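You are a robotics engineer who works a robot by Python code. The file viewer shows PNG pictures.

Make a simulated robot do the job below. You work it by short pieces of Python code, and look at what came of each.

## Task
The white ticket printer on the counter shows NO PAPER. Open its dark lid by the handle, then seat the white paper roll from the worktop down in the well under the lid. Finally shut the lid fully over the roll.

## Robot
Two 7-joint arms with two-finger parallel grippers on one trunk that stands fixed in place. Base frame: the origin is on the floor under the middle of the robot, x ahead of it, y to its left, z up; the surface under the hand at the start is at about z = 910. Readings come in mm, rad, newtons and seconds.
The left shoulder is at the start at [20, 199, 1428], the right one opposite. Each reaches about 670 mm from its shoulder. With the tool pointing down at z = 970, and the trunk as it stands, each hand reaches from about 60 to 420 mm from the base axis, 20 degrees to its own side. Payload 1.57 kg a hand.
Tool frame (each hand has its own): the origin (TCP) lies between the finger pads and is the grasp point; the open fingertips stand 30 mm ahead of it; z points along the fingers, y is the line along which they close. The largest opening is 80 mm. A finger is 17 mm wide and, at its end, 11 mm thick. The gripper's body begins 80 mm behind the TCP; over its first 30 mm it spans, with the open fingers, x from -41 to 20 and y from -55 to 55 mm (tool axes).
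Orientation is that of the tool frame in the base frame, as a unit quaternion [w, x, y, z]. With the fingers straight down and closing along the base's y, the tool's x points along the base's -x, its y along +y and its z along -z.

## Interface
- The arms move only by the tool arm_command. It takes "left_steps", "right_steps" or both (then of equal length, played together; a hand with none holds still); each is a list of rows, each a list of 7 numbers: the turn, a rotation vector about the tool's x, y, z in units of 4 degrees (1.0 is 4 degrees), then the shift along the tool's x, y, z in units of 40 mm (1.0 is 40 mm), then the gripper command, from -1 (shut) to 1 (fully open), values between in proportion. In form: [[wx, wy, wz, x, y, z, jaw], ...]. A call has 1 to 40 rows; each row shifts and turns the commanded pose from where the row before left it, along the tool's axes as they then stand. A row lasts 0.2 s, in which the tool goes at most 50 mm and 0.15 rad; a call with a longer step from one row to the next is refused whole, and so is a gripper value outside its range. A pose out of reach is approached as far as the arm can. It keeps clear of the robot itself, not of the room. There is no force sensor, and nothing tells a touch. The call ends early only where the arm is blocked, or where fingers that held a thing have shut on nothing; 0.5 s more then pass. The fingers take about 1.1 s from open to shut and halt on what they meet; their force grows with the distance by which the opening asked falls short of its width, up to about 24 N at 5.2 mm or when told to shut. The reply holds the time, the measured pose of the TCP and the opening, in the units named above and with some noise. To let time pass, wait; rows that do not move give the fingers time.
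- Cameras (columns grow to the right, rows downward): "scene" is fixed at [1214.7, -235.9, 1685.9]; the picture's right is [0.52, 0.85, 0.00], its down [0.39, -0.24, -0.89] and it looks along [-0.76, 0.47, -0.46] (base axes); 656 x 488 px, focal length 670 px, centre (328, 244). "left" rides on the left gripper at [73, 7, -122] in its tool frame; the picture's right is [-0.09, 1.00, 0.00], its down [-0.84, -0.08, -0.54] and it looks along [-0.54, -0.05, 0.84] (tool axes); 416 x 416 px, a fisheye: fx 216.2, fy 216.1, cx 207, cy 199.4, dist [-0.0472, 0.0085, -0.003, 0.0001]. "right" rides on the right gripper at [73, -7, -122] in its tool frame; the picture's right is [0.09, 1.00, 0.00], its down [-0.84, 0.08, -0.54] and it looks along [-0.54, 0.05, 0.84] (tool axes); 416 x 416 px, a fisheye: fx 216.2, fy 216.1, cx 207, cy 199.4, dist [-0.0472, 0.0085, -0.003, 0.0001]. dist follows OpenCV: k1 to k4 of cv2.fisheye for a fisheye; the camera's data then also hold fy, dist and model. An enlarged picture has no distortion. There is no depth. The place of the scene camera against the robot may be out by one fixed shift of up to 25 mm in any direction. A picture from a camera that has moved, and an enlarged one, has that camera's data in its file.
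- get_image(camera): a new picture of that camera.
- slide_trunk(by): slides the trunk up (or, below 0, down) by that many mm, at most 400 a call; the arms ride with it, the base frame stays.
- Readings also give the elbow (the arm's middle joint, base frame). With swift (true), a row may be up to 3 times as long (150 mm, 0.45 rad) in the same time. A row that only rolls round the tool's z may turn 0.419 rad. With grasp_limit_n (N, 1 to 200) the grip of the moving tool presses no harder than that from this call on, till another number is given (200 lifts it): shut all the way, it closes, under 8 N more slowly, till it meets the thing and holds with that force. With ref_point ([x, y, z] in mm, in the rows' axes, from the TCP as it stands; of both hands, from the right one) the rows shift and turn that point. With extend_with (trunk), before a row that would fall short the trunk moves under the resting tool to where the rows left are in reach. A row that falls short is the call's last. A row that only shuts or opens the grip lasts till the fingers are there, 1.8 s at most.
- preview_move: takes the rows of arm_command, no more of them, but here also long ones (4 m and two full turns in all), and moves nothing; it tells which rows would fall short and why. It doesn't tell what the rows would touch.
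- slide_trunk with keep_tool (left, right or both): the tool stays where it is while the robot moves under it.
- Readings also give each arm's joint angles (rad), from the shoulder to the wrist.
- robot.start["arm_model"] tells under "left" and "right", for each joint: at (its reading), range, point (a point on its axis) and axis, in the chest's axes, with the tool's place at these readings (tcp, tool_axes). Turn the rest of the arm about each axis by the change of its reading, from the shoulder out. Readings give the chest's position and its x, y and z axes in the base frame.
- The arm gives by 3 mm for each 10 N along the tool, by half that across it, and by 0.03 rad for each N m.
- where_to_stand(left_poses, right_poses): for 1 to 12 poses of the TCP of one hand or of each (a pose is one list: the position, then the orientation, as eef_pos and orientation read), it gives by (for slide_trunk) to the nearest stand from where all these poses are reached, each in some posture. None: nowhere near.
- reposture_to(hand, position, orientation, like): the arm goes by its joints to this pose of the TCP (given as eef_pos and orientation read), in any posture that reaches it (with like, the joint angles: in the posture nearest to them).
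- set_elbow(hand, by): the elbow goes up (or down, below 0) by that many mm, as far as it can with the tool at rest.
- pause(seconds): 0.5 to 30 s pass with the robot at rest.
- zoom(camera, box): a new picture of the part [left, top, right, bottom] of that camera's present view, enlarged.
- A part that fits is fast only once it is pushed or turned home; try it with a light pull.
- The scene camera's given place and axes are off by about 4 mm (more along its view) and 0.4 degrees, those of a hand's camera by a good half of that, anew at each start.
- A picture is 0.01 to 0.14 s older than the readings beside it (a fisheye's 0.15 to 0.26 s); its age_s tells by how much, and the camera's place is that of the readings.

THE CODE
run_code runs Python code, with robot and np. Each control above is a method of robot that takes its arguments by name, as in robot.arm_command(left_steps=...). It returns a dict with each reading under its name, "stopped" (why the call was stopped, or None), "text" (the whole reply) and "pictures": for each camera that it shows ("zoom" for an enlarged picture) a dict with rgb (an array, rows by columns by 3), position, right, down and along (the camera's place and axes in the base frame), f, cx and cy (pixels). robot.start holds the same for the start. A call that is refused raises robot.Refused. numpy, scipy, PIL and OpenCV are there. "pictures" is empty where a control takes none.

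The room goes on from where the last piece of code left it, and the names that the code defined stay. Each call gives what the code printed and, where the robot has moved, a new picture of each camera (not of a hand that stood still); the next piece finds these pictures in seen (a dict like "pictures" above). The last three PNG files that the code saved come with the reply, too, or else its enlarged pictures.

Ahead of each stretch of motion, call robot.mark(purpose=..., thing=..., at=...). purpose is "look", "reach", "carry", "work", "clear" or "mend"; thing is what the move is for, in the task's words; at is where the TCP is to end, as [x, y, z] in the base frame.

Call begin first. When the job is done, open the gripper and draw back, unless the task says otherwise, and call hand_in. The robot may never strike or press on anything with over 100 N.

Request:
begin()

```text
The code runs in /workdir/runs/start0.
time_s: 0.0
left_eef_pos: [278.7, 416.9, 1302.0]
left_orientation: [0.0, 0.0, 1.0, 0.0]
left_finger_gap: 80.0
left_joint angles: [1.056, 1.405, -0.627, 1.658, 1.522, -2.011, 0.202]
left_elbow: [78.6, 433.8, 1420.9]
right_eef_pos: [345.7, 40.7, 1321.7]
right_orientation: [0.0, 0.001, 1.0, 0.0]
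right_finger_gap: 80.1
right_joint angles: [1.588, -0.152, -1.084, 1.112, 1.358, -2.011, 1.22]
right_elbow: [253.6, -139.5, 1445.8]
trunk travel left (down, up): [-803.0, 437.0]
chest position: [-0.6, -0.2, 1428.0]
chest axes: [[1.0, 0.0, 0.0], [0.0, 1.0, 0.0], [0.0, 0.0, 1.0]]
at 0 s; pictures: scene, right, left
```

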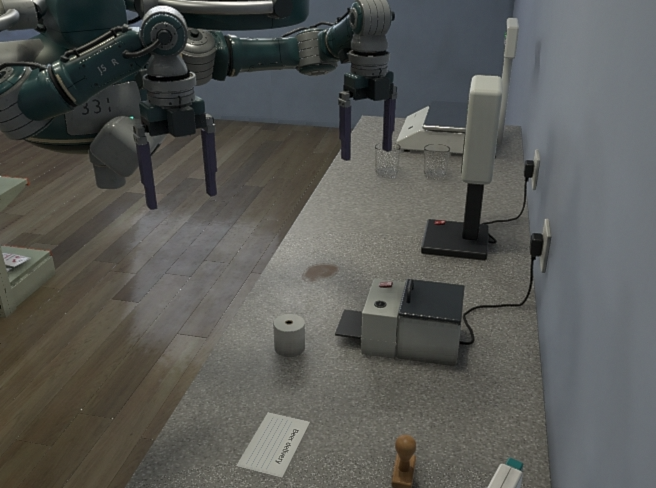

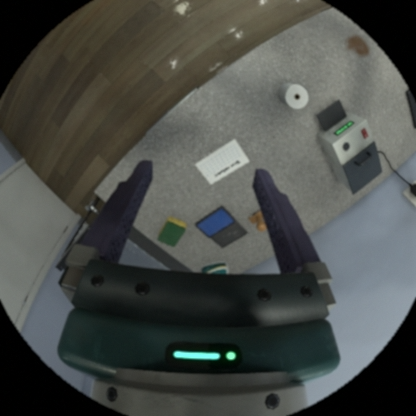

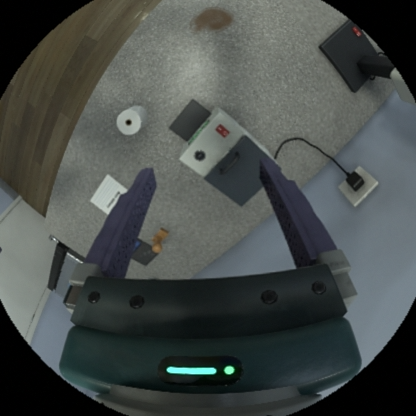

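```python
import json
print(robot.start.keys())
print(robot.start['arm_model'])
for k,p in robot.start['pictures'].items():
    print(k,{a:b for a,b in p.items() if a!='rgb'})
z1=robot.zoom(camera='scene',box=[320,250,490,380])
z2=robot.zoom(camera='left',box=[160,90,290,220])
z3=robot.zoom(camera='right',box=[270,75,400,205])
for z in (z1,z2,z3):
    print({a:b for a,b in z['pictures']['zoom'].items() if a!='rgb'}, z['pictures']['zoom']['rgb'].shape)
```

```text
dict_keys(['stopped', 'text', 'time_s', 'left_eef_pos', 'left_orientation', 'left_finger_gap', 'left_joint angles', 'left_elbow', 'right_eef_pos', 'right_orientation', 'right_finger_gap', 'right_joint angles', 'right_elbow', 'trunk travel left (down, up)', 'chest position', 'chest axes', 'pictures', 'arm_model'])
{'left': {'at': [1.0554, 1.40534, -0.62657, 1.65771, 1.5214, -2.0101, 0.20228], 'range': [[-1.15192, 2.96706], [-0.40143, 2.56563], [-2.56563, 2.56563], [0.03491, 2.51327], [-2.86234, 2.86234], [-2.00713, 2.00713], [-3.00197, 3.00197]], 'point': [[20.0, 137.8, 0.0], [20.0, 198.9, 0.0], [30.3, 269.7, -5.8], [77.9, 432.3, -8.4], [146.4, 445.0, 20.5], [279.5, 417.7, 84.3], [279.5, 417.7, 29.3]], 'axis': [[0.0, -1.0, 0.0], [0.4929, 0.0, 0.8701], [-0.1433, -0.9863, 0.0812], [0.4062, -0.1335, -0.904], [-0.8866, 0.1819, -0.4253], [-0.2008, -0.9796, -0.0002], [0.0, -0.0002, 1.0]], 'slides': [False, False, False, False, False, False, False], 'tcp': [279.5, 417.8, -125.7], 'tool_axes': [[-1.0, -0.0001, 0.0], [-0.0001, 1.0, 0.0002], [0.0, 0.0002, -1.0]]}, 'right': {'at': [1.58825, -0.15184, -1.08385, 1.11195, 1.35804, -2.00992, 1.21964], 'range': [[-1.15192, 2.96706], [-0.40143, 2.56563], [-2.56563, 2.56563], [0.03491, 2.51327], [-2.86234, 2.86234], [-2.00713, 2.00713], [-3.00197, 3.00197]], 'point': [[20.0, -137.8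, 0.0], [20.0, -198.9, 0.0], [90.9, -188.1, 1.2], [252.7, -139.9, 16.3], [299.5, -86.4, 41.4], [346.1, 41.3, 105.2], [346.2, 41.3, 50.2]], 'axis': [[0.0, -1.0, 0.0], [0.0175, 0.0, -0.9998], [0.9883, 0.1513, 0.0173], [0.0553, -0.4626, 0.8848], [0.3106, 0.8502, 0.4251], [0.9392, -0.3433, 0.0004], [0.0003, -0.0003, -1.0]], 'slides': [False, False, False, False, False, False, False], 'tcp': [346.2, 41.2, -104.8], 'tool_axes': [[-1.0, -0.0007, -0.0003], [-0.0007, 1.0, -0.0003], [0.0003, -0.0003, -1.0]]}}
scene {'position': array([1214.7, -235.9, 1685.9]), 'right': array([0.5238, 0.8519, 0.    ]), 'down': array([ 0.3919, -0.241 , -0.8879]), 'along': array([-0.7564,  0.465 , -0.4601]), 'f': 670.4, 'cx': 328.0, 'cy': 244.0, 'age_s': 0.03}
right {'position': array([ 272.8,   33.9, 1443.8]), 'right': array([-0.0914,  0.9958, -0.001 ]), 'down': array([0.8369, 0.0773, 0.5419]), 'along': array([ 0.5397,  0.0486, -0.8404]), 'f': 216.2, 'cx': 207.0, 'cy': 199.4, 'fy': 216.1, 'dist': array([-0.0472,  0.0085, -0.003 ,  0.0001]), 'model': 'fisheye', 'age_s': 0.214}
left {'position': array([ 207. ,  423.9, 1423.2]), 'right': array([ 9.250e-02,  9.958e-01, -6.000e-04]), 'down': array([ 0.8361, -0.0773,  0.543 ]), 'along': array([ 0.5406, -0.0506, -0.8397]), 'f': 216.2, 'cx': 207.0, 'cy': 199.4, 'fy': 216.1, 'dist': array([-0.0472,  0.0085, -0.003 ,  0.0001]), 'model': 'fisheye', 'age_s': 0.206}
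{'position': array([1214.7, -235.9, 1685.9]), 'right': array([0.5238, 0.8519, 0.    ]), 'down': array([ 0.3919, -0.241 , -0.8879]), 'along': array([-0.7564,  0.465 , -0.4601]), 'f': 2516.5, 'cx': 39.0, 'cy': -22.5, 'age_s': 0.03} (488, 656, 3)
{'position': array([ 207. ,  423.9, 1423.2]), 'right': array([ 9.250e-02,  9.958e-01, -6.000e-04]), 'down': array([ 0.8361, -0.0773,  0.543 ]), 'along': array([ 0.5406, -0.0506, -0.8397]), 'f': 591.0, 'cx': 145.7, 'cy': 355.8, 'age_s': 0.206} (416, 416, 3)
{'position': array([ 272.8,   33.9, 1443.8]), 'right': array([-0.0914,  0.9958, -0.001 ]), 'down': array([0.8369, 0.0773, 0.5419]), 'along': array([ 0.5397,  0.0486, -0.8404]), 'f': 290.2, 'cx': -87.7, 'cy': 364.5, 'age_s': 0.214} (416, 416, 3)
at 0 s; pictures: 002_zoom.png, 003_zoom.png, 004_zoom.png
```

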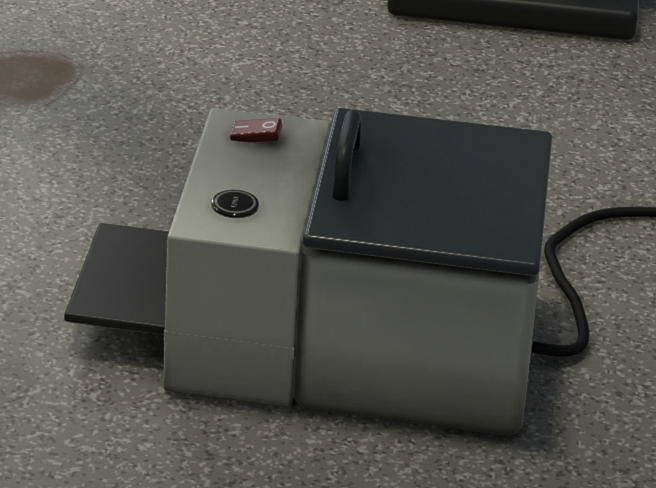

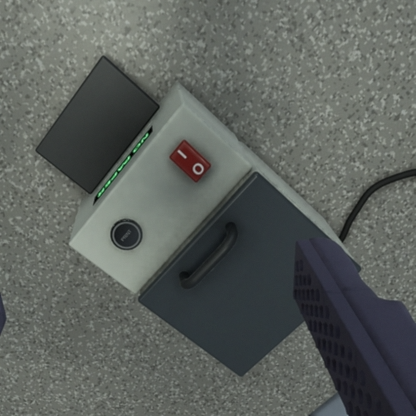

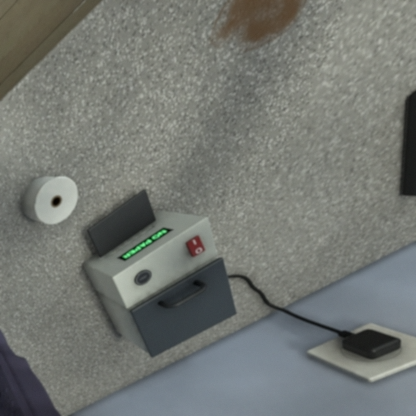

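```python
import cv2
from PIL import Image, ImageDraw
from scipy.spatial.transform import Rotation as Rot
np.set_printoptions(precision=3,suppress=True)
def ray(p,u,v):
    if p.get('model')=='fisheye':
        K=np.array([[p['f'],0,p['cx']],[0,p['fy'],p['cy']],[0,0,1.]])
        x,y=cv2.fisheye.undistortPoints(np.array([[[u,v]]],float),K,np.array(p['dist'],float))[0,0]
    else:
        x=(u-p['cx'])/p['f']; y=(v-p['cy'])/p['f']
    d=p['along']+x*p['right']+y*p['down']
    return np.array(p['position'],float),d/np.linalg.norm(d)
def atz(p,u,v,z):
    o,d=ray(p,u,v); return o+d*(z-o[2])/d[2]
def tri(*obs):
    A=np.zeros((3,3));b=np.zeros(3);rs=[]
    for p,u,v in obs:
        o,d=ray(p,u,v);M=np.eye(3)-np.outer(d,d);A+=M;b+=M@o;rs.append((o,M))
    X=np.linalg.solve(A,b)
    return X,[round(float(np.linalg.norm(M@(X-o))),1) for o,M in rs]
def proj(p,X):
    d=np.array(X,float)-p['position'];c=np.array([d@p['right'],d@p['down'],d@p['along']])
    if p.get('model')=='fisheye':
        r=np.hypot(c[0],c[1]);th=np.arctan2(r,c[2]);k=p['dist']
        td=th*(1+k[0]*th**2+k[1]*th**4+k[2]*th**6+k[3]*th**8)
        return np.array([p['cx']+p['f']*td*c[0]/r,p['cy']+p['fy']*td*c[1]/r])
    return np.array([p['cx']+p['f']*c[0]/c[2],p['cy']+p['f']*c[1]/c[2]])
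def Z(cam,box): return robot.zoom(camera=cam,box=box)['pictures']['zoom']
S1,L1,R1=[z['pictures']['zoom'] for z in (z1,z2,z3)]
pts={'lid FL(near)':((304,237),(138,298),(130,309)),
'lid FR':((338,108),(256,171),(222,257)),
'lid BL':((539,266),(242,376),(152,357)),
'button':((235,201),(126,235),(143,277)),
}
for k,(s,l,r) in pts.items():
    print(k,tri((S1,*s),(L1,*l),(R1,*r)),tri((L1,*l),(R1,*r)))
print('BR',tri((S1,552,132),(R1,237,314)))
S2=Z('scene',[250,300,330,365])
L2=Z('left',[100,90,160,150])
S3=Z('scene',[385,270,445,325])
```

```text
lid FL(near) (array([ 416.221,  398.239, 1014.84 ]), [7.5, 0.1, 7.6]) (array([ 419.14 ,  397.386, 1005.243]), [1.9, 1.9])
lid FR (array([ 327.435,  488.528, 1014.904]), [6.5, 0.6, 6.3]) (array([ 329.03 ,  489.741, 1005.307]), [0.6, 0.6])
lid BL (array([ 496.247,  477.465, 1016.582]), [6.3, 0.4, 6.6]) (array([ 500.532,  478.624, 1007.544]), [1.8, 1.8])
button (array([ 366.407,  394.354, 1010.555]), [6.4, 0.3, 6.3]) (array([ 368.278,  393.613, 1002.058]), [1.1, 1.1])
BR (array([ 407.048,  566.207, 1017.303]), [5.4, 5.4])
at 0 s; pictures: 005_zoom.png, 006_zoom.png, 007_zoom.png
```

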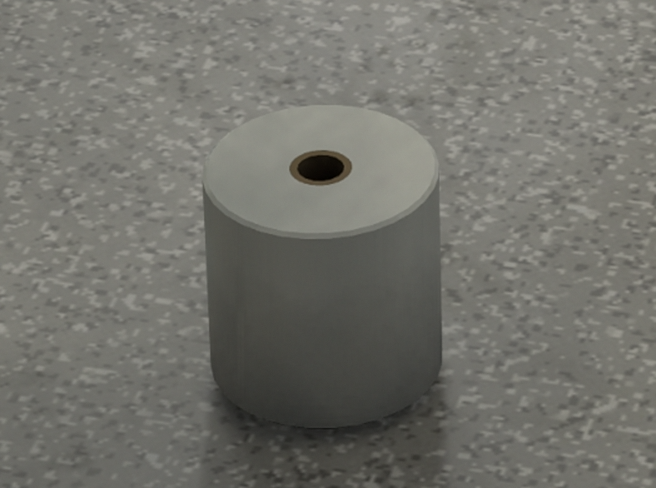

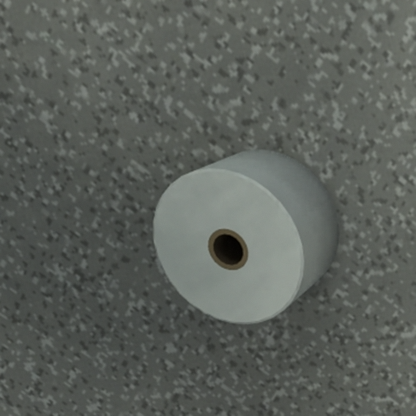

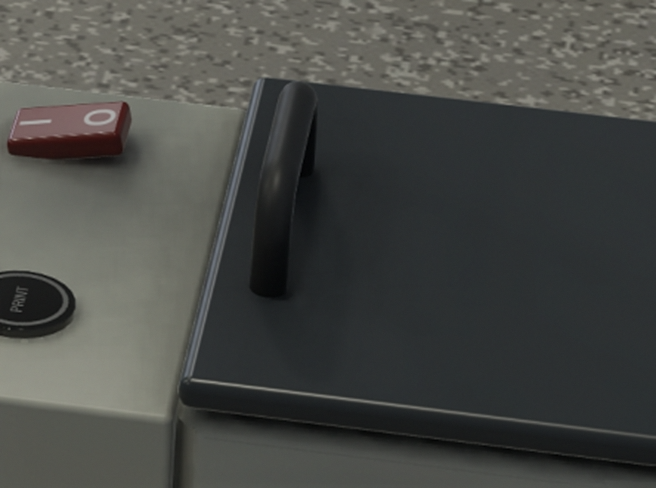

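```python
S4=Z('scene',[125,130,235,215])
S5=Z('scene',[320,90,420,165])
L3=Z('left',[200,130,262,192])
```

```text
at 0 s; pictures: 008_zoom.png, 009_zoom.png, 010_zoom.png
```

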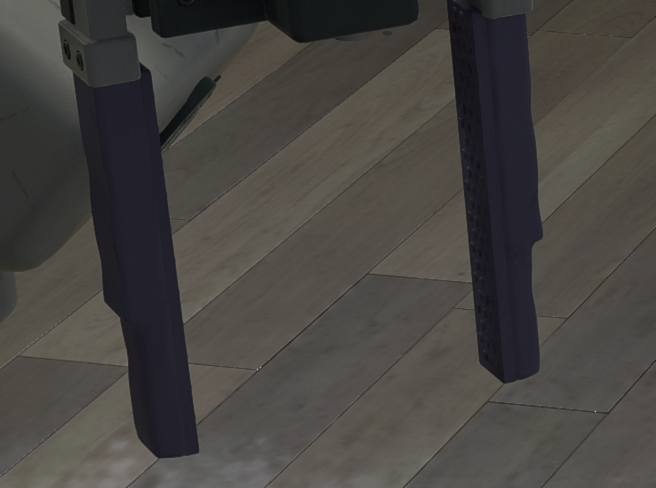

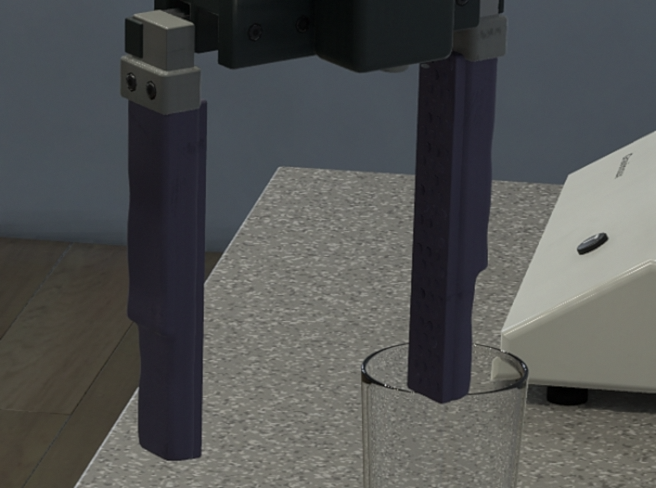

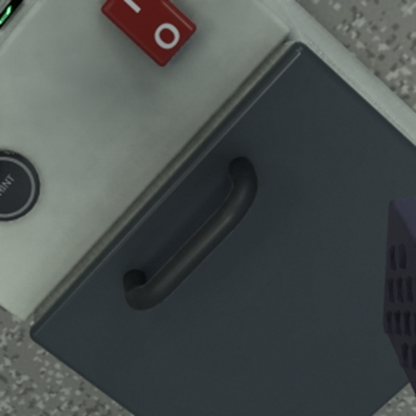

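```python
R2=Z('right',[272,72,322,122])
R3=Z('right',[325,125,395,195])
S6=Z('scene',[400,180,580,370])
```

```text
at 0 s; pictures: 011_zoom.png, 012_zoom.png, 013_zoom.png
```

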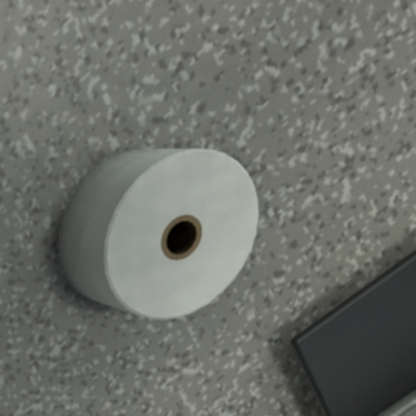

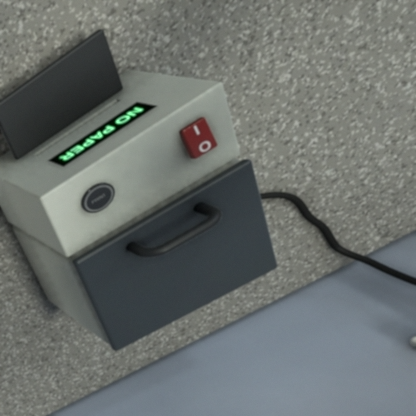

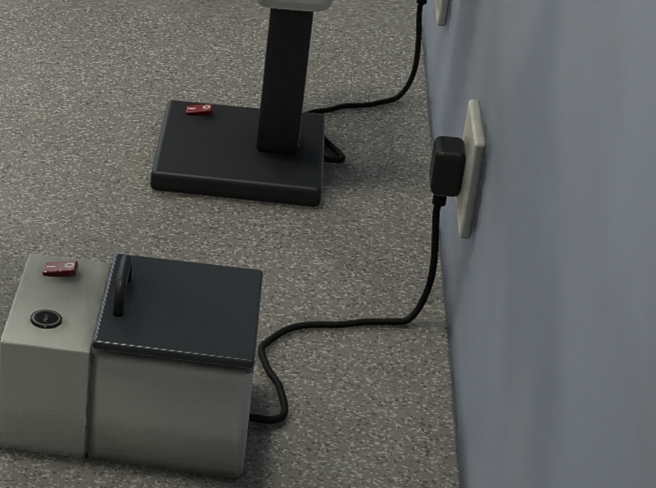

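```python
from scipy.optimize import least_squares
def corr(p,c):
    # c: rotation (camera axes) 3, shift (camera axes) 3
    q=dict(p);B=np.stack([p['right'],p['down'],p['along']],1)
    U,_,Vt=np.linalg.svd(B);B=U@Vt
    B2=B@Rot.from_rotvec(c[:3]).as_matrix()
    q['right'],q['down'],q['along']=B2.T;q['position']=np.array(p['position'])+B@c[3:]
    return q
known=[(S4,(199,453),(354.2,.7,1291.7)),(S4,(504,382),(354.2,80.7,1291.7)),(S4,(479,362),(337.2,80.7,1291.7)),
(S5,(201,456),(287.2,376.9,1272)),(S5,(442,403),(287.2,456.9,1272)),(S5,(408,387),(270.2,456.9,1272))]
for p,uv,X in known: print(proj(p,X),uv)
obs={
'FL':[('s',S1,304,237),('l',L3,31,332),('r',R3,76,260)],
'FR':[('s',S1,338,108),('l',L3,299,41),('r',R3,250,158)],
'BL':[('s',S1,539,266),('l',L1,242,376),('r',R3,115,351)],
'BR':[('s',S1,552,132),('r',R3,277,266)],
'btn':[('s',S1,235,201),('l',L1,126,235),('r',R3,97,198)],
'O':[('s',S3,100,118),('l',L3,167,36),('r',R3,205,147)],
'roll':[('s',S2,320.5,167.5),('l',L2,228,249),('r',R2,181,237.5)],
'footL':[('s',S3,268,288),('l',L3,135,280),('r',R3,133,247)],
'trayFL':[('s',S1,65,315),('l',L1,36,150),('r',R2,294,341)],
'trayFR':[('s',S1,101,224),('l',L1,104,55),('r',R3,102,29)],
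}
def bundle(obs,known):
    names=list(obs)
    x0=np.concatenate([np.zeros(18)]+[tri(*[o[1:] for o in obs[n]])[0] for n in names])
    def res(x):
        C=dict(s=x[:6],l=x[6:12],r=x[12:18]);r=[]
        r+=list(x[:3]/0.005)+list(x[3:6]/15)+list(x[6:9]/0.003)+list(x[9:12]/1.5)+list(x[12:15]/.003)+list(x[15:18]/1.5)
        for p,uv,X in known:
            o,d=ray(corr(p,C['s']),*uv);r+=list(np.cross(d,X-o)/1.2)
        for i,n in enumerate(names):
            X=x[18+3*i:21+3*i]
            for c,p,u,v in obs[n]:
                o,d=ray(corr(p,C[c]),u,v);r+=list(np.cross(d,X-o)/0.7)
        return np.array(r)
    s=least_squares(res,x0,x_scale='jac')
    x=s.x;print('cost',s.cost)
    return dict(s=x[:6],l=x[6:12],r=x[12:18]),{n:x[18+3*i:21+3*i] for i,n in enumerate(names)}
C,P=bundle(obs,known)
print(C)
for n in P: print(n,P[n])
```

```text
[159.941 473.796] (199, 453)
[466.395 404.899] (504, 382)
[441.076 382.294] (479, 362)
[188.938 469.53 ] (201, 456)
[429.671 416.578] (442, 403)
[394.085 399.029] (408, 387)
cost 11.816882503698492
{'s': array([  0.001,   0.001,   0.002,  -6.744,   7.989, -19.196]), 'l': array([-0.   ,  0.001, -0.001, -0.089, -0.472,  1.276]), 'r': array([-0.   ,  0.003,  0.002,  0.445,  0.669, -1.439])}
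FL [ 417.804  398.831 1011.825]
FR [ 327.597  489.111 1011.73 ]
BL [ 498.508  478.323 1012.582]
BR [ 406.896  568.877 1012.275]
btn [ 367.475  394.078 1006.608]
O [ 322.559  448.931 1012.01 ]
roll [282.043 243.467 969.344]
footL [ 400.851  435.148 1014.748]
trayFL [317.9   324.903 933.741]
trayFR [254.999 387.943 933.425]
at 0 s; pictures: none, as the robot has not moved
```

```python
vv=(P['FR']-P['FL']+P['BR']-P['BL']);uu=(P['BL']-P['FL']+P['BR']-P['FR'])
print(np.degrees(np.arctan2(vv[1],vv[0]))-90,np.degrees(np.arctan2(uu[1],uu[0])),np.linalg.norm(vv)/2,np.linalg.norm(uu)/2)
yaw=np.radians(45.0)
U=np.array([np.cos(yaw),np.sin(yaw),0]);V=np.array([-np.sin(yaw),np.cos(yaw),0]);W=np.array([0,0,1.])
O=(P['FL']+P['FR'])/2;O[2]=0
def B(u,v,z): return O+u*U+v*V+z*W
def PF(X): d=np.array(X)-O;return np.array([d@U,d@V,d[2]])
for n in P: print(n,PF(P[n]))
def atplane(p,uv,n,X0):
    o,d=ray(p,*uv);return o+d*((X0-o)@n)/(d@n)
cS3,cL3,cR3=corr(S3,C['s']),corr(L3,C['l']),corr(R3,C['r'])
def bow(u0,a,h,rc,z0=1012,v0=0):
    pts=[(-a,w) for w in np.linspace(0,h-rc,4)]+[(-a+rc-rc*np.cos(t),h-rc+rc*np.sin(t)) for t in np.linspace(0,np.pi/2,6)]+[(v,h) for v in np.linspace(-a+rc,0,5)]
    pts=pts+[(-v,w) for v,w in pts[::-1]]
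    return [B(u0,v+v0,z0+w) for v,w in pts]
def overlay(p,pts,r=0,scale=2,lines=()):
    im=Image.fromarray(np.clip(255*(p['rgb']/255.)**0.6,0,255).astype(np.uint8));im=im.resize((im.width*scale,im.height*scale),Image.BICUBIC);d=ImageDraw.Draw(im)
    if r:
        m=np.zeros((im.height,im.width),np.uint8)
        for A,Bb in zip(pts[:-1],pts[1:]):
            for t in np.linspace(0,1,6):
                X=A*(1-t)+Bb*t;c=proj(p,X)*scale;rr=r*p['f']/((X-p['position'])@p['along'])*scale
                cv2.circle(m,(int(c[0]),int(c[1])),int(rr),255,-1)
        for ct in cv2.findContours(m,cv2.RETR_LIST,cv2.CHAIN_APPROX_NONE)[0]: d.line([tuple(q[0]) for q in ct],fill='red')
    else:
        for X in pts:
            c=proj(p,X)*scale;d.ellipse([c[0]-2,c[1]-2,c[0]+2,c[1]+2],outline='red')
    for L in lines: d.line([tuple(proj(p,X)*scale) for X in L],fill='yellow')
    return im
pts=bow(13.5,26,22,10)
ims=[overlay(cS3,pts,4).crop((300,80,900,830)),overlay(cL3,pts,4).crop((100,80,700,830)),overlay(cR3,pts,4,4).crop((400,500,1000,1250))]
Image.fromarray(np.hstack([np.array(i) for i in ims])).save('h.png')
def circ(c,r,z): return [np.array([c[0]+r*np.cos(t),c[1]+r*np.sin(t),z]) for t in np.linspace(0,2*np.pi,60)]
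Ls=[circ(P['roll'],26.5,969),circ(P['roll'],26.5,911)]
ims=[overlay(corr(p,C[c]),[],0,1,Ls).resize((int(p['rgb'].shape[1]*488/p['rgb'].shape[0]),488)) for p,c in((S2,'s'),(L2,'l'),(R2,'r'))]
Image.fromarray(np.hstack([np.array(i) for i in ims])).save('r.png')
```

```text
45.15552044190102 44.866285975565596 128.21766233548257 112.87807062819401
FL [  -0.026  -63.812 1011.825]
FR [   0.026   63.812 1011.73 ]
BL [ 113.25   -64.668 1012.582]
BR [ 112.502   64.142 1012.275]
btn [ -38.975  -31.585 1006.608]
O [ -31.948   38.962 1012.01 ]
roll [-205.883  -77.673  969.344]
footL [  13.667  -26.144 1014.748]
trayFL [-122.943  -45.444  933.741]
trayFR [-122.845   43.61   933.425]
at 0 s; pictures: h.png, r.png
```

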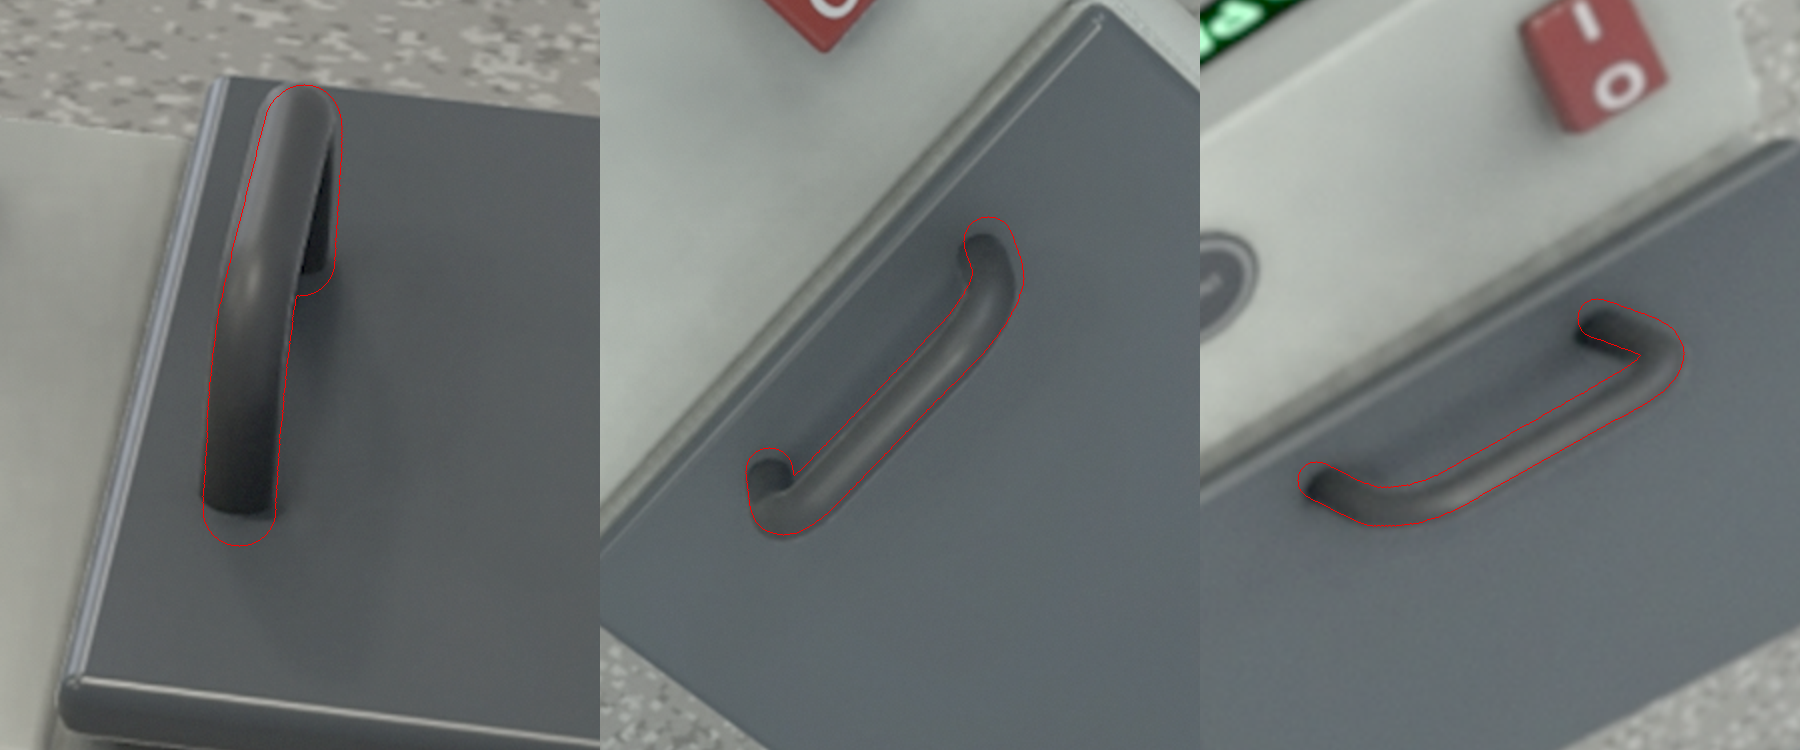

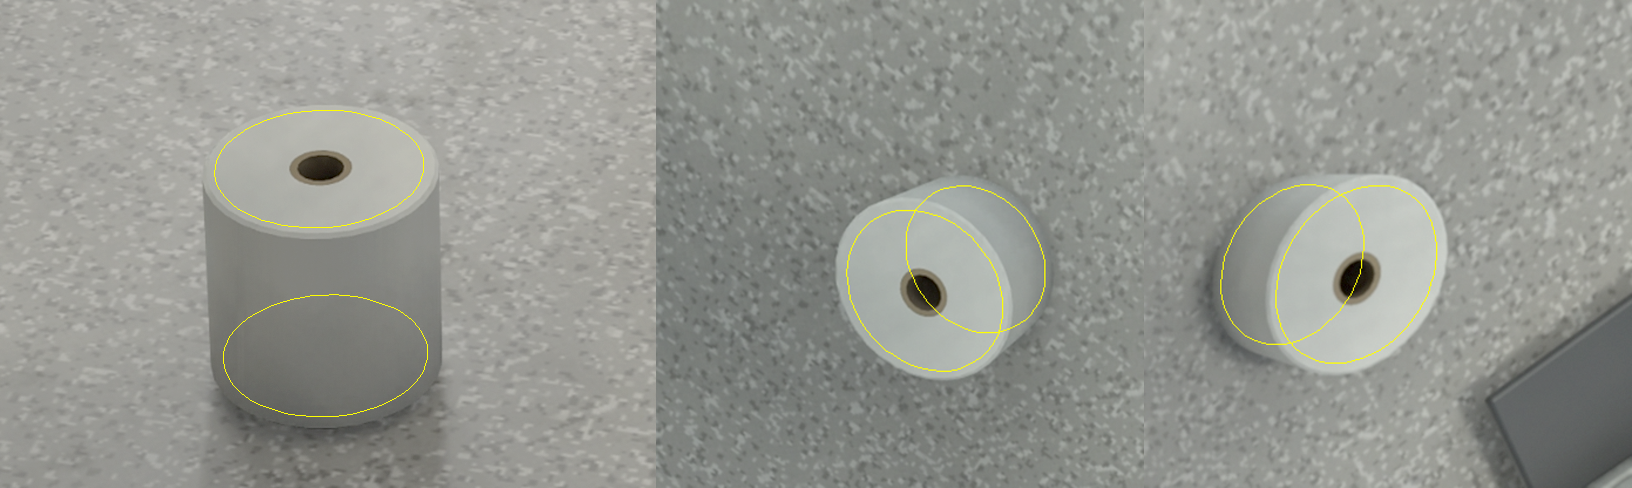

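```python
S7=Z('scene',[435,275,485,335])
S0=corr(robot.start['pictures']['scene'],C['s'])
for uv in [(130,480),(230,310),(355,125)]: print('edge',PF(atz(S0,*uv,911)))
for uv in [(548,470),(535,280)]: print('wall',PF(atz(S0,*uv,911)))
for uv in [(422,254),(487,260)]: print('screen base',PF(atz(S0,*uv,911)))
AM=robot.start['arm_model']['left']
def fk(q,chest=np.array([-0.6,-0.2,1428.])):
    R=np.eye(3);t=np.zeros(3);js=[]
    for i in range(7):
        p=np.array(AM['point'][i]);a=np.array(AM['axis'][i]);a=a/np.linalg.norm(a)
        js.append(R@p+t+chest)
        Ri=Rot.from_rotvec(a*(q[i]-AM['at'][i])).as_matrix()
        t=t+R@(p-Ri@p);R=R@Ri
    return R@np.array(AM['tcp'])+t+chest,R@np.array(AM['tool_axes']).T,js
def RA(al):  # fingers close in the u-z plane, tool leaning forward by al deg
    a=np.radians(al);z=np.sin(a)*U-np.cos(a)*W;x=V;return np.stack([x,np.cross(z,x),z],1)
def quat(R): x,y,z,w=Rot.from_matrix(R).as_quat();return [w,x,y,z]
def Rq(q): return Rot.from_quat([q[1],q[2],q[3],q[0]]).as_matrix()
HU,HZ=112.,1007.5
def lidpt(u,z,th,v=0):
    t=np.radians(th);du,dz=u-HU,z-HZ
    return B(HU+du*np.cos(t)+dz*np.sin(t),v,HZ-du*np.sin(t)+dz*np.cos(t))
GP=22
for th,al in [(0,10),(0,15),(30,12),(60,15),(75,22),(85,25),(90,27),(100,33)]:
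    R=RA(al);X=lidpt(13,1034,th)-GP*R[:,2];wr=X-210*R[:,2]
    print(th,al,X,'wrist',wr,np.hypot(wr[0]-19.4,wr[1]-198.7),robot.where_to_stand(left_poses=[list(X)+quat(R)])['text'])
```

```text
edge [-345.717 -454.315  911.   ]
edge [-366.199   20.864  911.   ]
edge [-362.704 1359.309  911.   ]
wall [ 266.081 -289.745  911.   ]
wall [267.723 298.856 911.   ]
screen base [  2.66  365.869 911.   ]
screen base [158.575 371.008 911.   ]
0 10 [ 379.192  450.462 1055.666] wrist [ 353.406  424.677 1262.475] 403.268680467221 by: -100.0
0 15 [ 377.867  449.137 1055.25 ] wrist [ 339.434  410.705 1258.095] 383.8850240357024 by: -200.0
30 12 [ 397.407  468.677 1101.469] wrist [ 366.533  437.804 1306.88 ] 421.5116019683667 by: -100.0
60 15 [ 429.096  500.367 1127.737] wrist [ 390.664  461.934 1330.581] 455.1142409339901 by: None
75 22 [ 446.051  517.321 1130.383] wrist [ 390.424  461.695 1325.092] 454.7806102231686 by: None
85 25 [ 457.888  529.158 1128.372] wrist [ 395.132  466.403 1318.696] 461.34545605052705 by: None
90 27 [ 463.572  534.843 1126.102] wrist [ 396.158  467.429 1313.214] 462.7763911445095 by: None
100 33 [ 474.034  545.304 1118.845] wrist [ 393.159  464.429 1294.966] 458.59322813228584 by: None
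at 0 s; pictures: scene, 014_zoom.png
```

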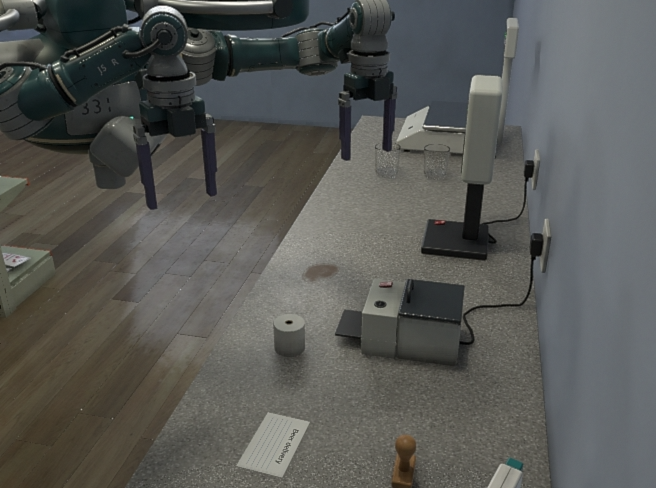

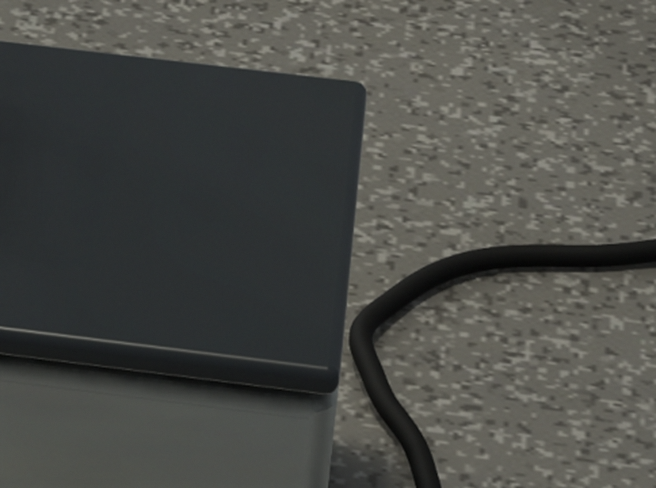

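```python
def rows_from(p0,R0,poses):
    rows=[];p,R=np.array(p0,float),R0
    for p1,R1_,j in poses:
        w=Rot.from_matrix(R.T@R1_).as_rotvec();d=R.T@(np.array(p1)-p)
        rows.append([float(x) for x in list(np.degrees(w)/4)+list(d/40)+[j]]);p,R=np.array(p1,float),R1_
    return rows
p0=np.array(robot.start['left_eef_pos']);R0=Rq(robot.start['left_orientation'])
for th,al in [(80,23),(80,25),(80,27),(80,30),(85,27),(85,29)]:
    R=RA(al);X=lidpt(13,1034,th)-GP*R[:,2];wr=X-210*R[:,2]
    r=robot.preview_move(left_steps=rows_from(p0,R0,[(X+110*W,R,1)]))
    print(th,al,round(np.hypot(wr[0]-19.4,wr[1]-198.7),1),X+110*W,r['text'],robot.where_to_stand(left_poses=[list(X)+quat(R)])['text'])
print(r.keys())
```

```text
80 23 459.9 [ 452.116  523.386 1239.849] every row is in reach by: None
80 25 452.6 [ 451.62   522.89  1239.536] every row is in reach by: None
80 27 445.4 [ 451.132  522.402 1239.2  ] every row is in reach by: None
80 30 434.9 [ 450.416  521.687 1238.65 ] every row is in reach by: -100.0
85 27 454.2 [ 457.4    528.67  1238.035] every row is in reach by: None
85 29 447.1 [ 456.921  528.191 1237.675] every row is in reach by: None
dict_keys(['stopped', 'text', 'every row is in reach', 'pictures'])
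at 0 s; pictures: scene
```

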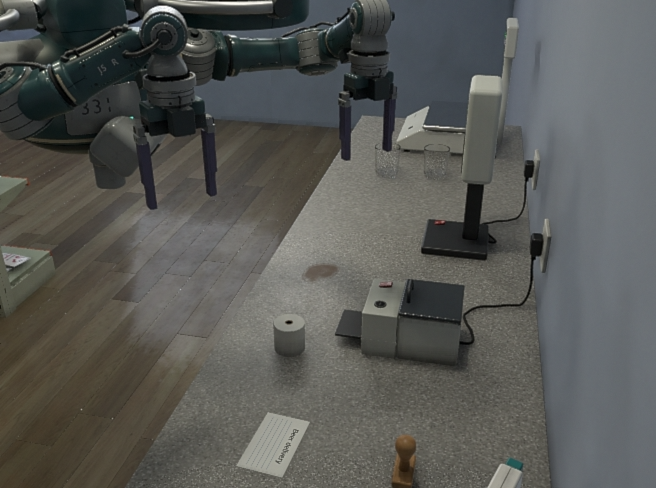

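```python
from scipy.spatial.transform import Slerp
def jaw(g): return float(g/40-1)
def show(r):
    p=np.array(r['left_eef_pos']);R=Rq(r['left_orientation'])
    print('t',r['time_s'],'stopped',r['stopped'],'pos',p,'PF',PF(p),'gap',r['left_finger_gap'],'zaxis',R[:,2],'q',r['left_joint angles'],'elbow',r['left_elbow'],'chest',r.get('chest position'))
cmd={'p':p0.copy(),'R':R0.copy()}
def play(poses,**kw):
    global last
    rows=rows_from(cmd['p'],cmd['R'],poses)
    last=robot.arm_command(left_steps=rows,**kw)
    cmd['p'],cmd['R']=np.array(poses[-1][0],float),poses[-1][1]
    show(last);print('err',np.array(last['left_eef_pos'])-cmd['p'],np.degrees(Rot.from_matrix(cmd['R'].T@Rq(last['left_orientation'])).as_rotvec()))
    return last
def prev(poses): 
    t=robot.preview_move(left_steps=rows_from(cmd['p'],cmd['R'],poses))['text'];print(t);return t.startswith('every row')
def ease(n): t=np.arange(1,n+1)/n;return 0.25*t+0.75*(3*t**2-2*t**3)
def bez(Ps,s):
    Ps=[np.array(x,float) for x in Ps]
    while len(Ps)>1: Ps=[a*(1-s)+b*s for a,b in zip(Ps[:-1],Ps[1:])]
    return Ps[0]
def path(ctrl,R1_,j,n,p=None,R=None):
    p=cmd['p'] if p is None else p;R=cmd['R'] if R is None else R
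    sl=Slerp([0,1],Rot.from_matrix([R,R1_]))
    return [(bez([p]+list(ctrl),s),sl(min(s,1)).as_matrix(),j) for s in ease(n)]
Rg=RA(18);Xg=lidpt(13,1034,0)-18*Rg[:,2];Xpre=Xg-40*Rg[:,2]
robot.mark(purpose='reach',thing='handle of the dark lid',at=[float(x) for x in Xg])
r=robot.slide_trunk(by=-130);show(r)
cmd['p']=np.array(r['left_eef_pos']);cmd['R']=Rq(r['left_orientation'])
ps=path([Xpre-45*Rg[:,2],Xpre],Rg,jaw(26),10)
if prev(ps): play(ps)
```

```text
t 2.3 stopped None pos [ 279.   418.4 1172.7] PF [ -84.338   48.175 1172.7  ] gap 80.0 zaxis [ 0.  0. -1.] q [1.016, 1.398, -0.583, 1.658, 1.511, -2.016, 0.201] elbow [76.7, 432.6, 1289.7] chest [-0.6, 0.6, 1299.0]
every row is in reach
t 4.8 stopped None pos [ 369.8  439.7 1089. ] PF [  -5.071   -0.969 1089.   ] gap 26.6 zaxis [ 0.216  0.216 -0.952] q [0.897, 1.241, -0.749, 1.576, 1.101, -1.578, -0.578] elbow [106.1, 419.5, 1256.8] chest [-0.6, 0.6, 1299.0]
err [ 0.58  -0.79  -0.161] [ 0.205  0.027 -0.015]
at 5 s; pictures: scene, right, left
```

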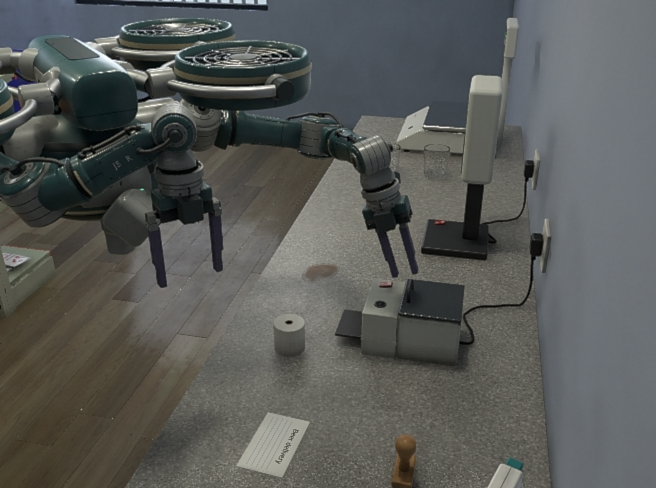

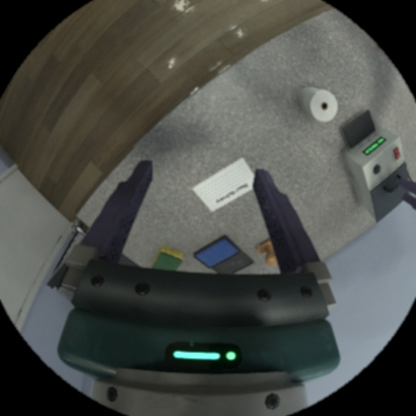

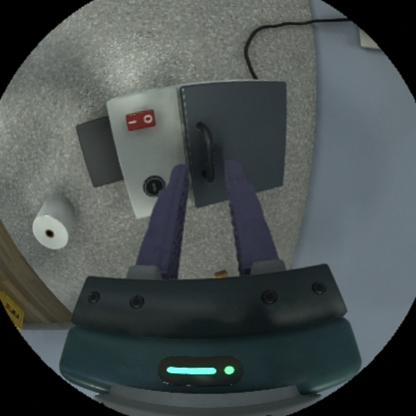

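```python
def fingers(r):
    p=np.array(r['left_eef_pos']);R=Rq(r['left_orientation']);g=r['left_finger_gap']/2;L=[]
    for s in(-1,1):
        L.append([p+R@np.array(x) for x in[(8.5,s*g,-20),(8.5,s*g,30),(8.5,s*(g+11),30),(-8.5,s*(g+11),30),(-8.5,s*g,30),(8.5,s*g,30),(-8.5,s*g,30),(-8.5,s*g,-20)]])
    return L
def lidlines(th): return [[lidpt(u,1012,th,v) for u,v in[(0,-64),(0,64),(113,64),(113,-64),(0,-64)]]]
def bowth(th): return [lidpt(PF(X)[0],X[2],th,PF(X)[1]) for X in bow(13,26,22,10)]
def cat(ims,name):
    h=max(i.height for i in ims)
    Image.fromarray(np.hstack([np.array(i.resize((int(i.width*h/i.height),h))) for i in ims])).save(name)
L4=corr(Z('left',[160,75,300,215]),C['l']);S8=corr(Z('scene',[360,240,480,330]),C['s'])
cat([overlay(p,bowth(0),4,2,fingers(last)+lidlines(0)) for p in(L4,S8)],'c.png')
```

```text
at 5 s; pictures: none, as the robot has not moved
```

View /workdir/runs/start0/c.png

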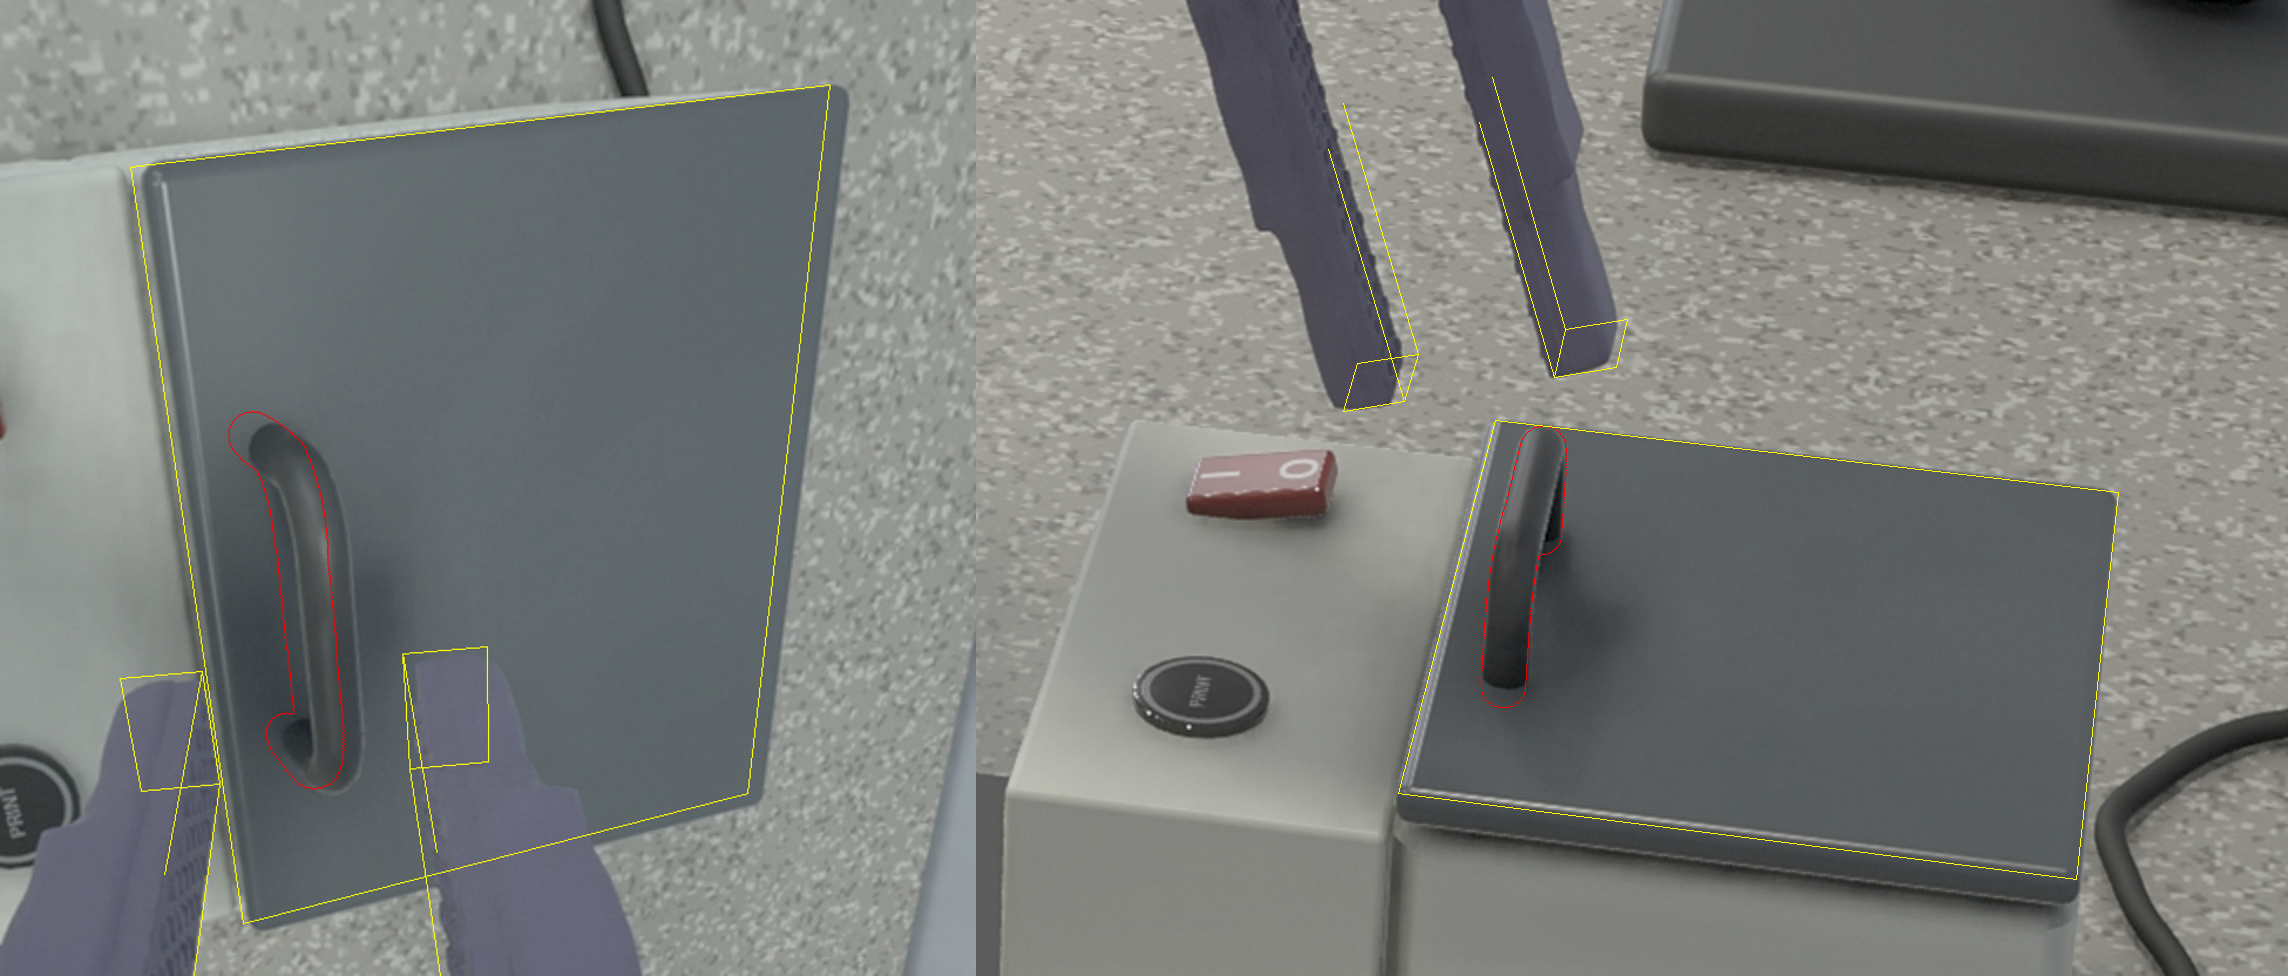

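```python
O=O+2.0*U
Bs=np.stack([S1['right'],S1['down'],S1['along']],1)
C['s'][3:]+=Bs.T@(2.0*U)
Xg=lidpt(13,1034,0)-17.5*Rg[:,2]
robot.mark(purpose='reach',thing='handle of the dark lid',at=[float(x) for x in Xg])
ps=path([Xg],Rg,jaw(26),5)+[(Xg,Rg,-1.0)]
play(ps,grasp_limit_n=14)
L4=corr(Z('left',[150,85,290,225]),C['l']);S8=corr(Z('scene',[360,240,480,330]),C['s'])
cat([overlay(p,bowth(0),4,2,fingers(last)+lidlines(0)) for p in(L4,S8)],'c1.png')
```

```text
t 7.7 stopped None pos [ 380.8  450.5 1049.5] PF [   8.344   -1.11  1049.5  ] gap 7.5 zaxis [ 0.223  0.224 -0.949] q [0.836, 1.185, -0.78, 1.459, 1.045, -1.449, -0.613] elbow [110.3, 412.8, 1239.3] chest [-0.2, 0.7, 1298.9]
err [ 1.317 -0.254 -1.143] [-0.418  0.068 -0.223]
at 8 s; pictures: scene, left
```

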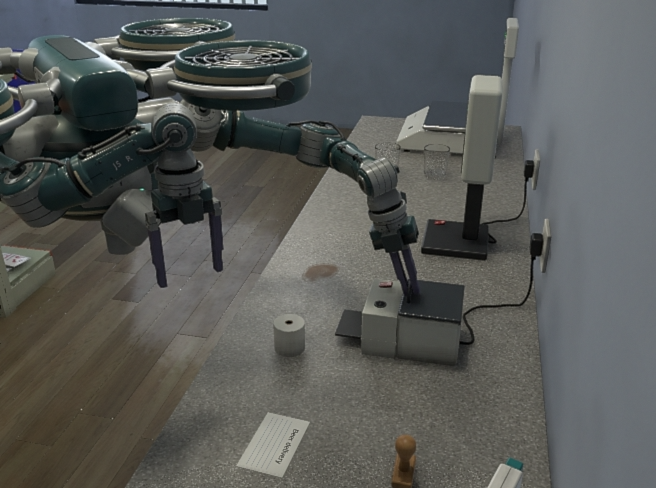

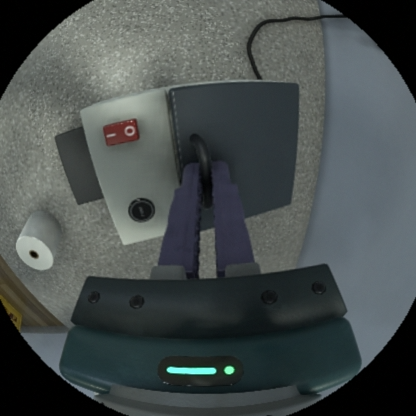

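```python
def arcpose(th,gp=17.5):
    al=np.interp(th,[0,45,60,70,80,85],[18,18,19.5,22,25.5,27.5]);R=RA(al)
    return (lidpt(13,1034,th)-gp*R[:,2],R,-1.0)
ps=[arcpose(45*s,17.5+1.0*s) for s in ease(10)]
robot.mark(purpose='work',thing='dark lid, opened by the handle',at=[float(x) for x in ps[-1][0]])
if prev(ps): play(ps)
L4=corr(Z('left',[130,65,310,245]),C['l']);S8=corr(Z('scene',[360,230,500,370]),C['s'])
cat([overlay(p,bowth(45),4,2,fingers(last)+lidlines(45)) for p in(L4,S8)],'c2.png')
```

```text
every row is in reach
t 9.9 stopped None pos [ 414.1  482.7 1113. ] PF [  54.659   -1.888 1113.   ] gap 7.6 zaxis [ 0.213  0.214 -0.953] q [1.171, 1.019, -0.771, 1.068, 0.96, -1.613, -0.902] elbow [157.3, 394.7, 1263.4] chest [-0.6, 0.5, 1299.0]
err [ 1.082 -1.589 -0.836] [ 0.42   0.021 -0.533]
at 10 s; pictures: scene, left
```

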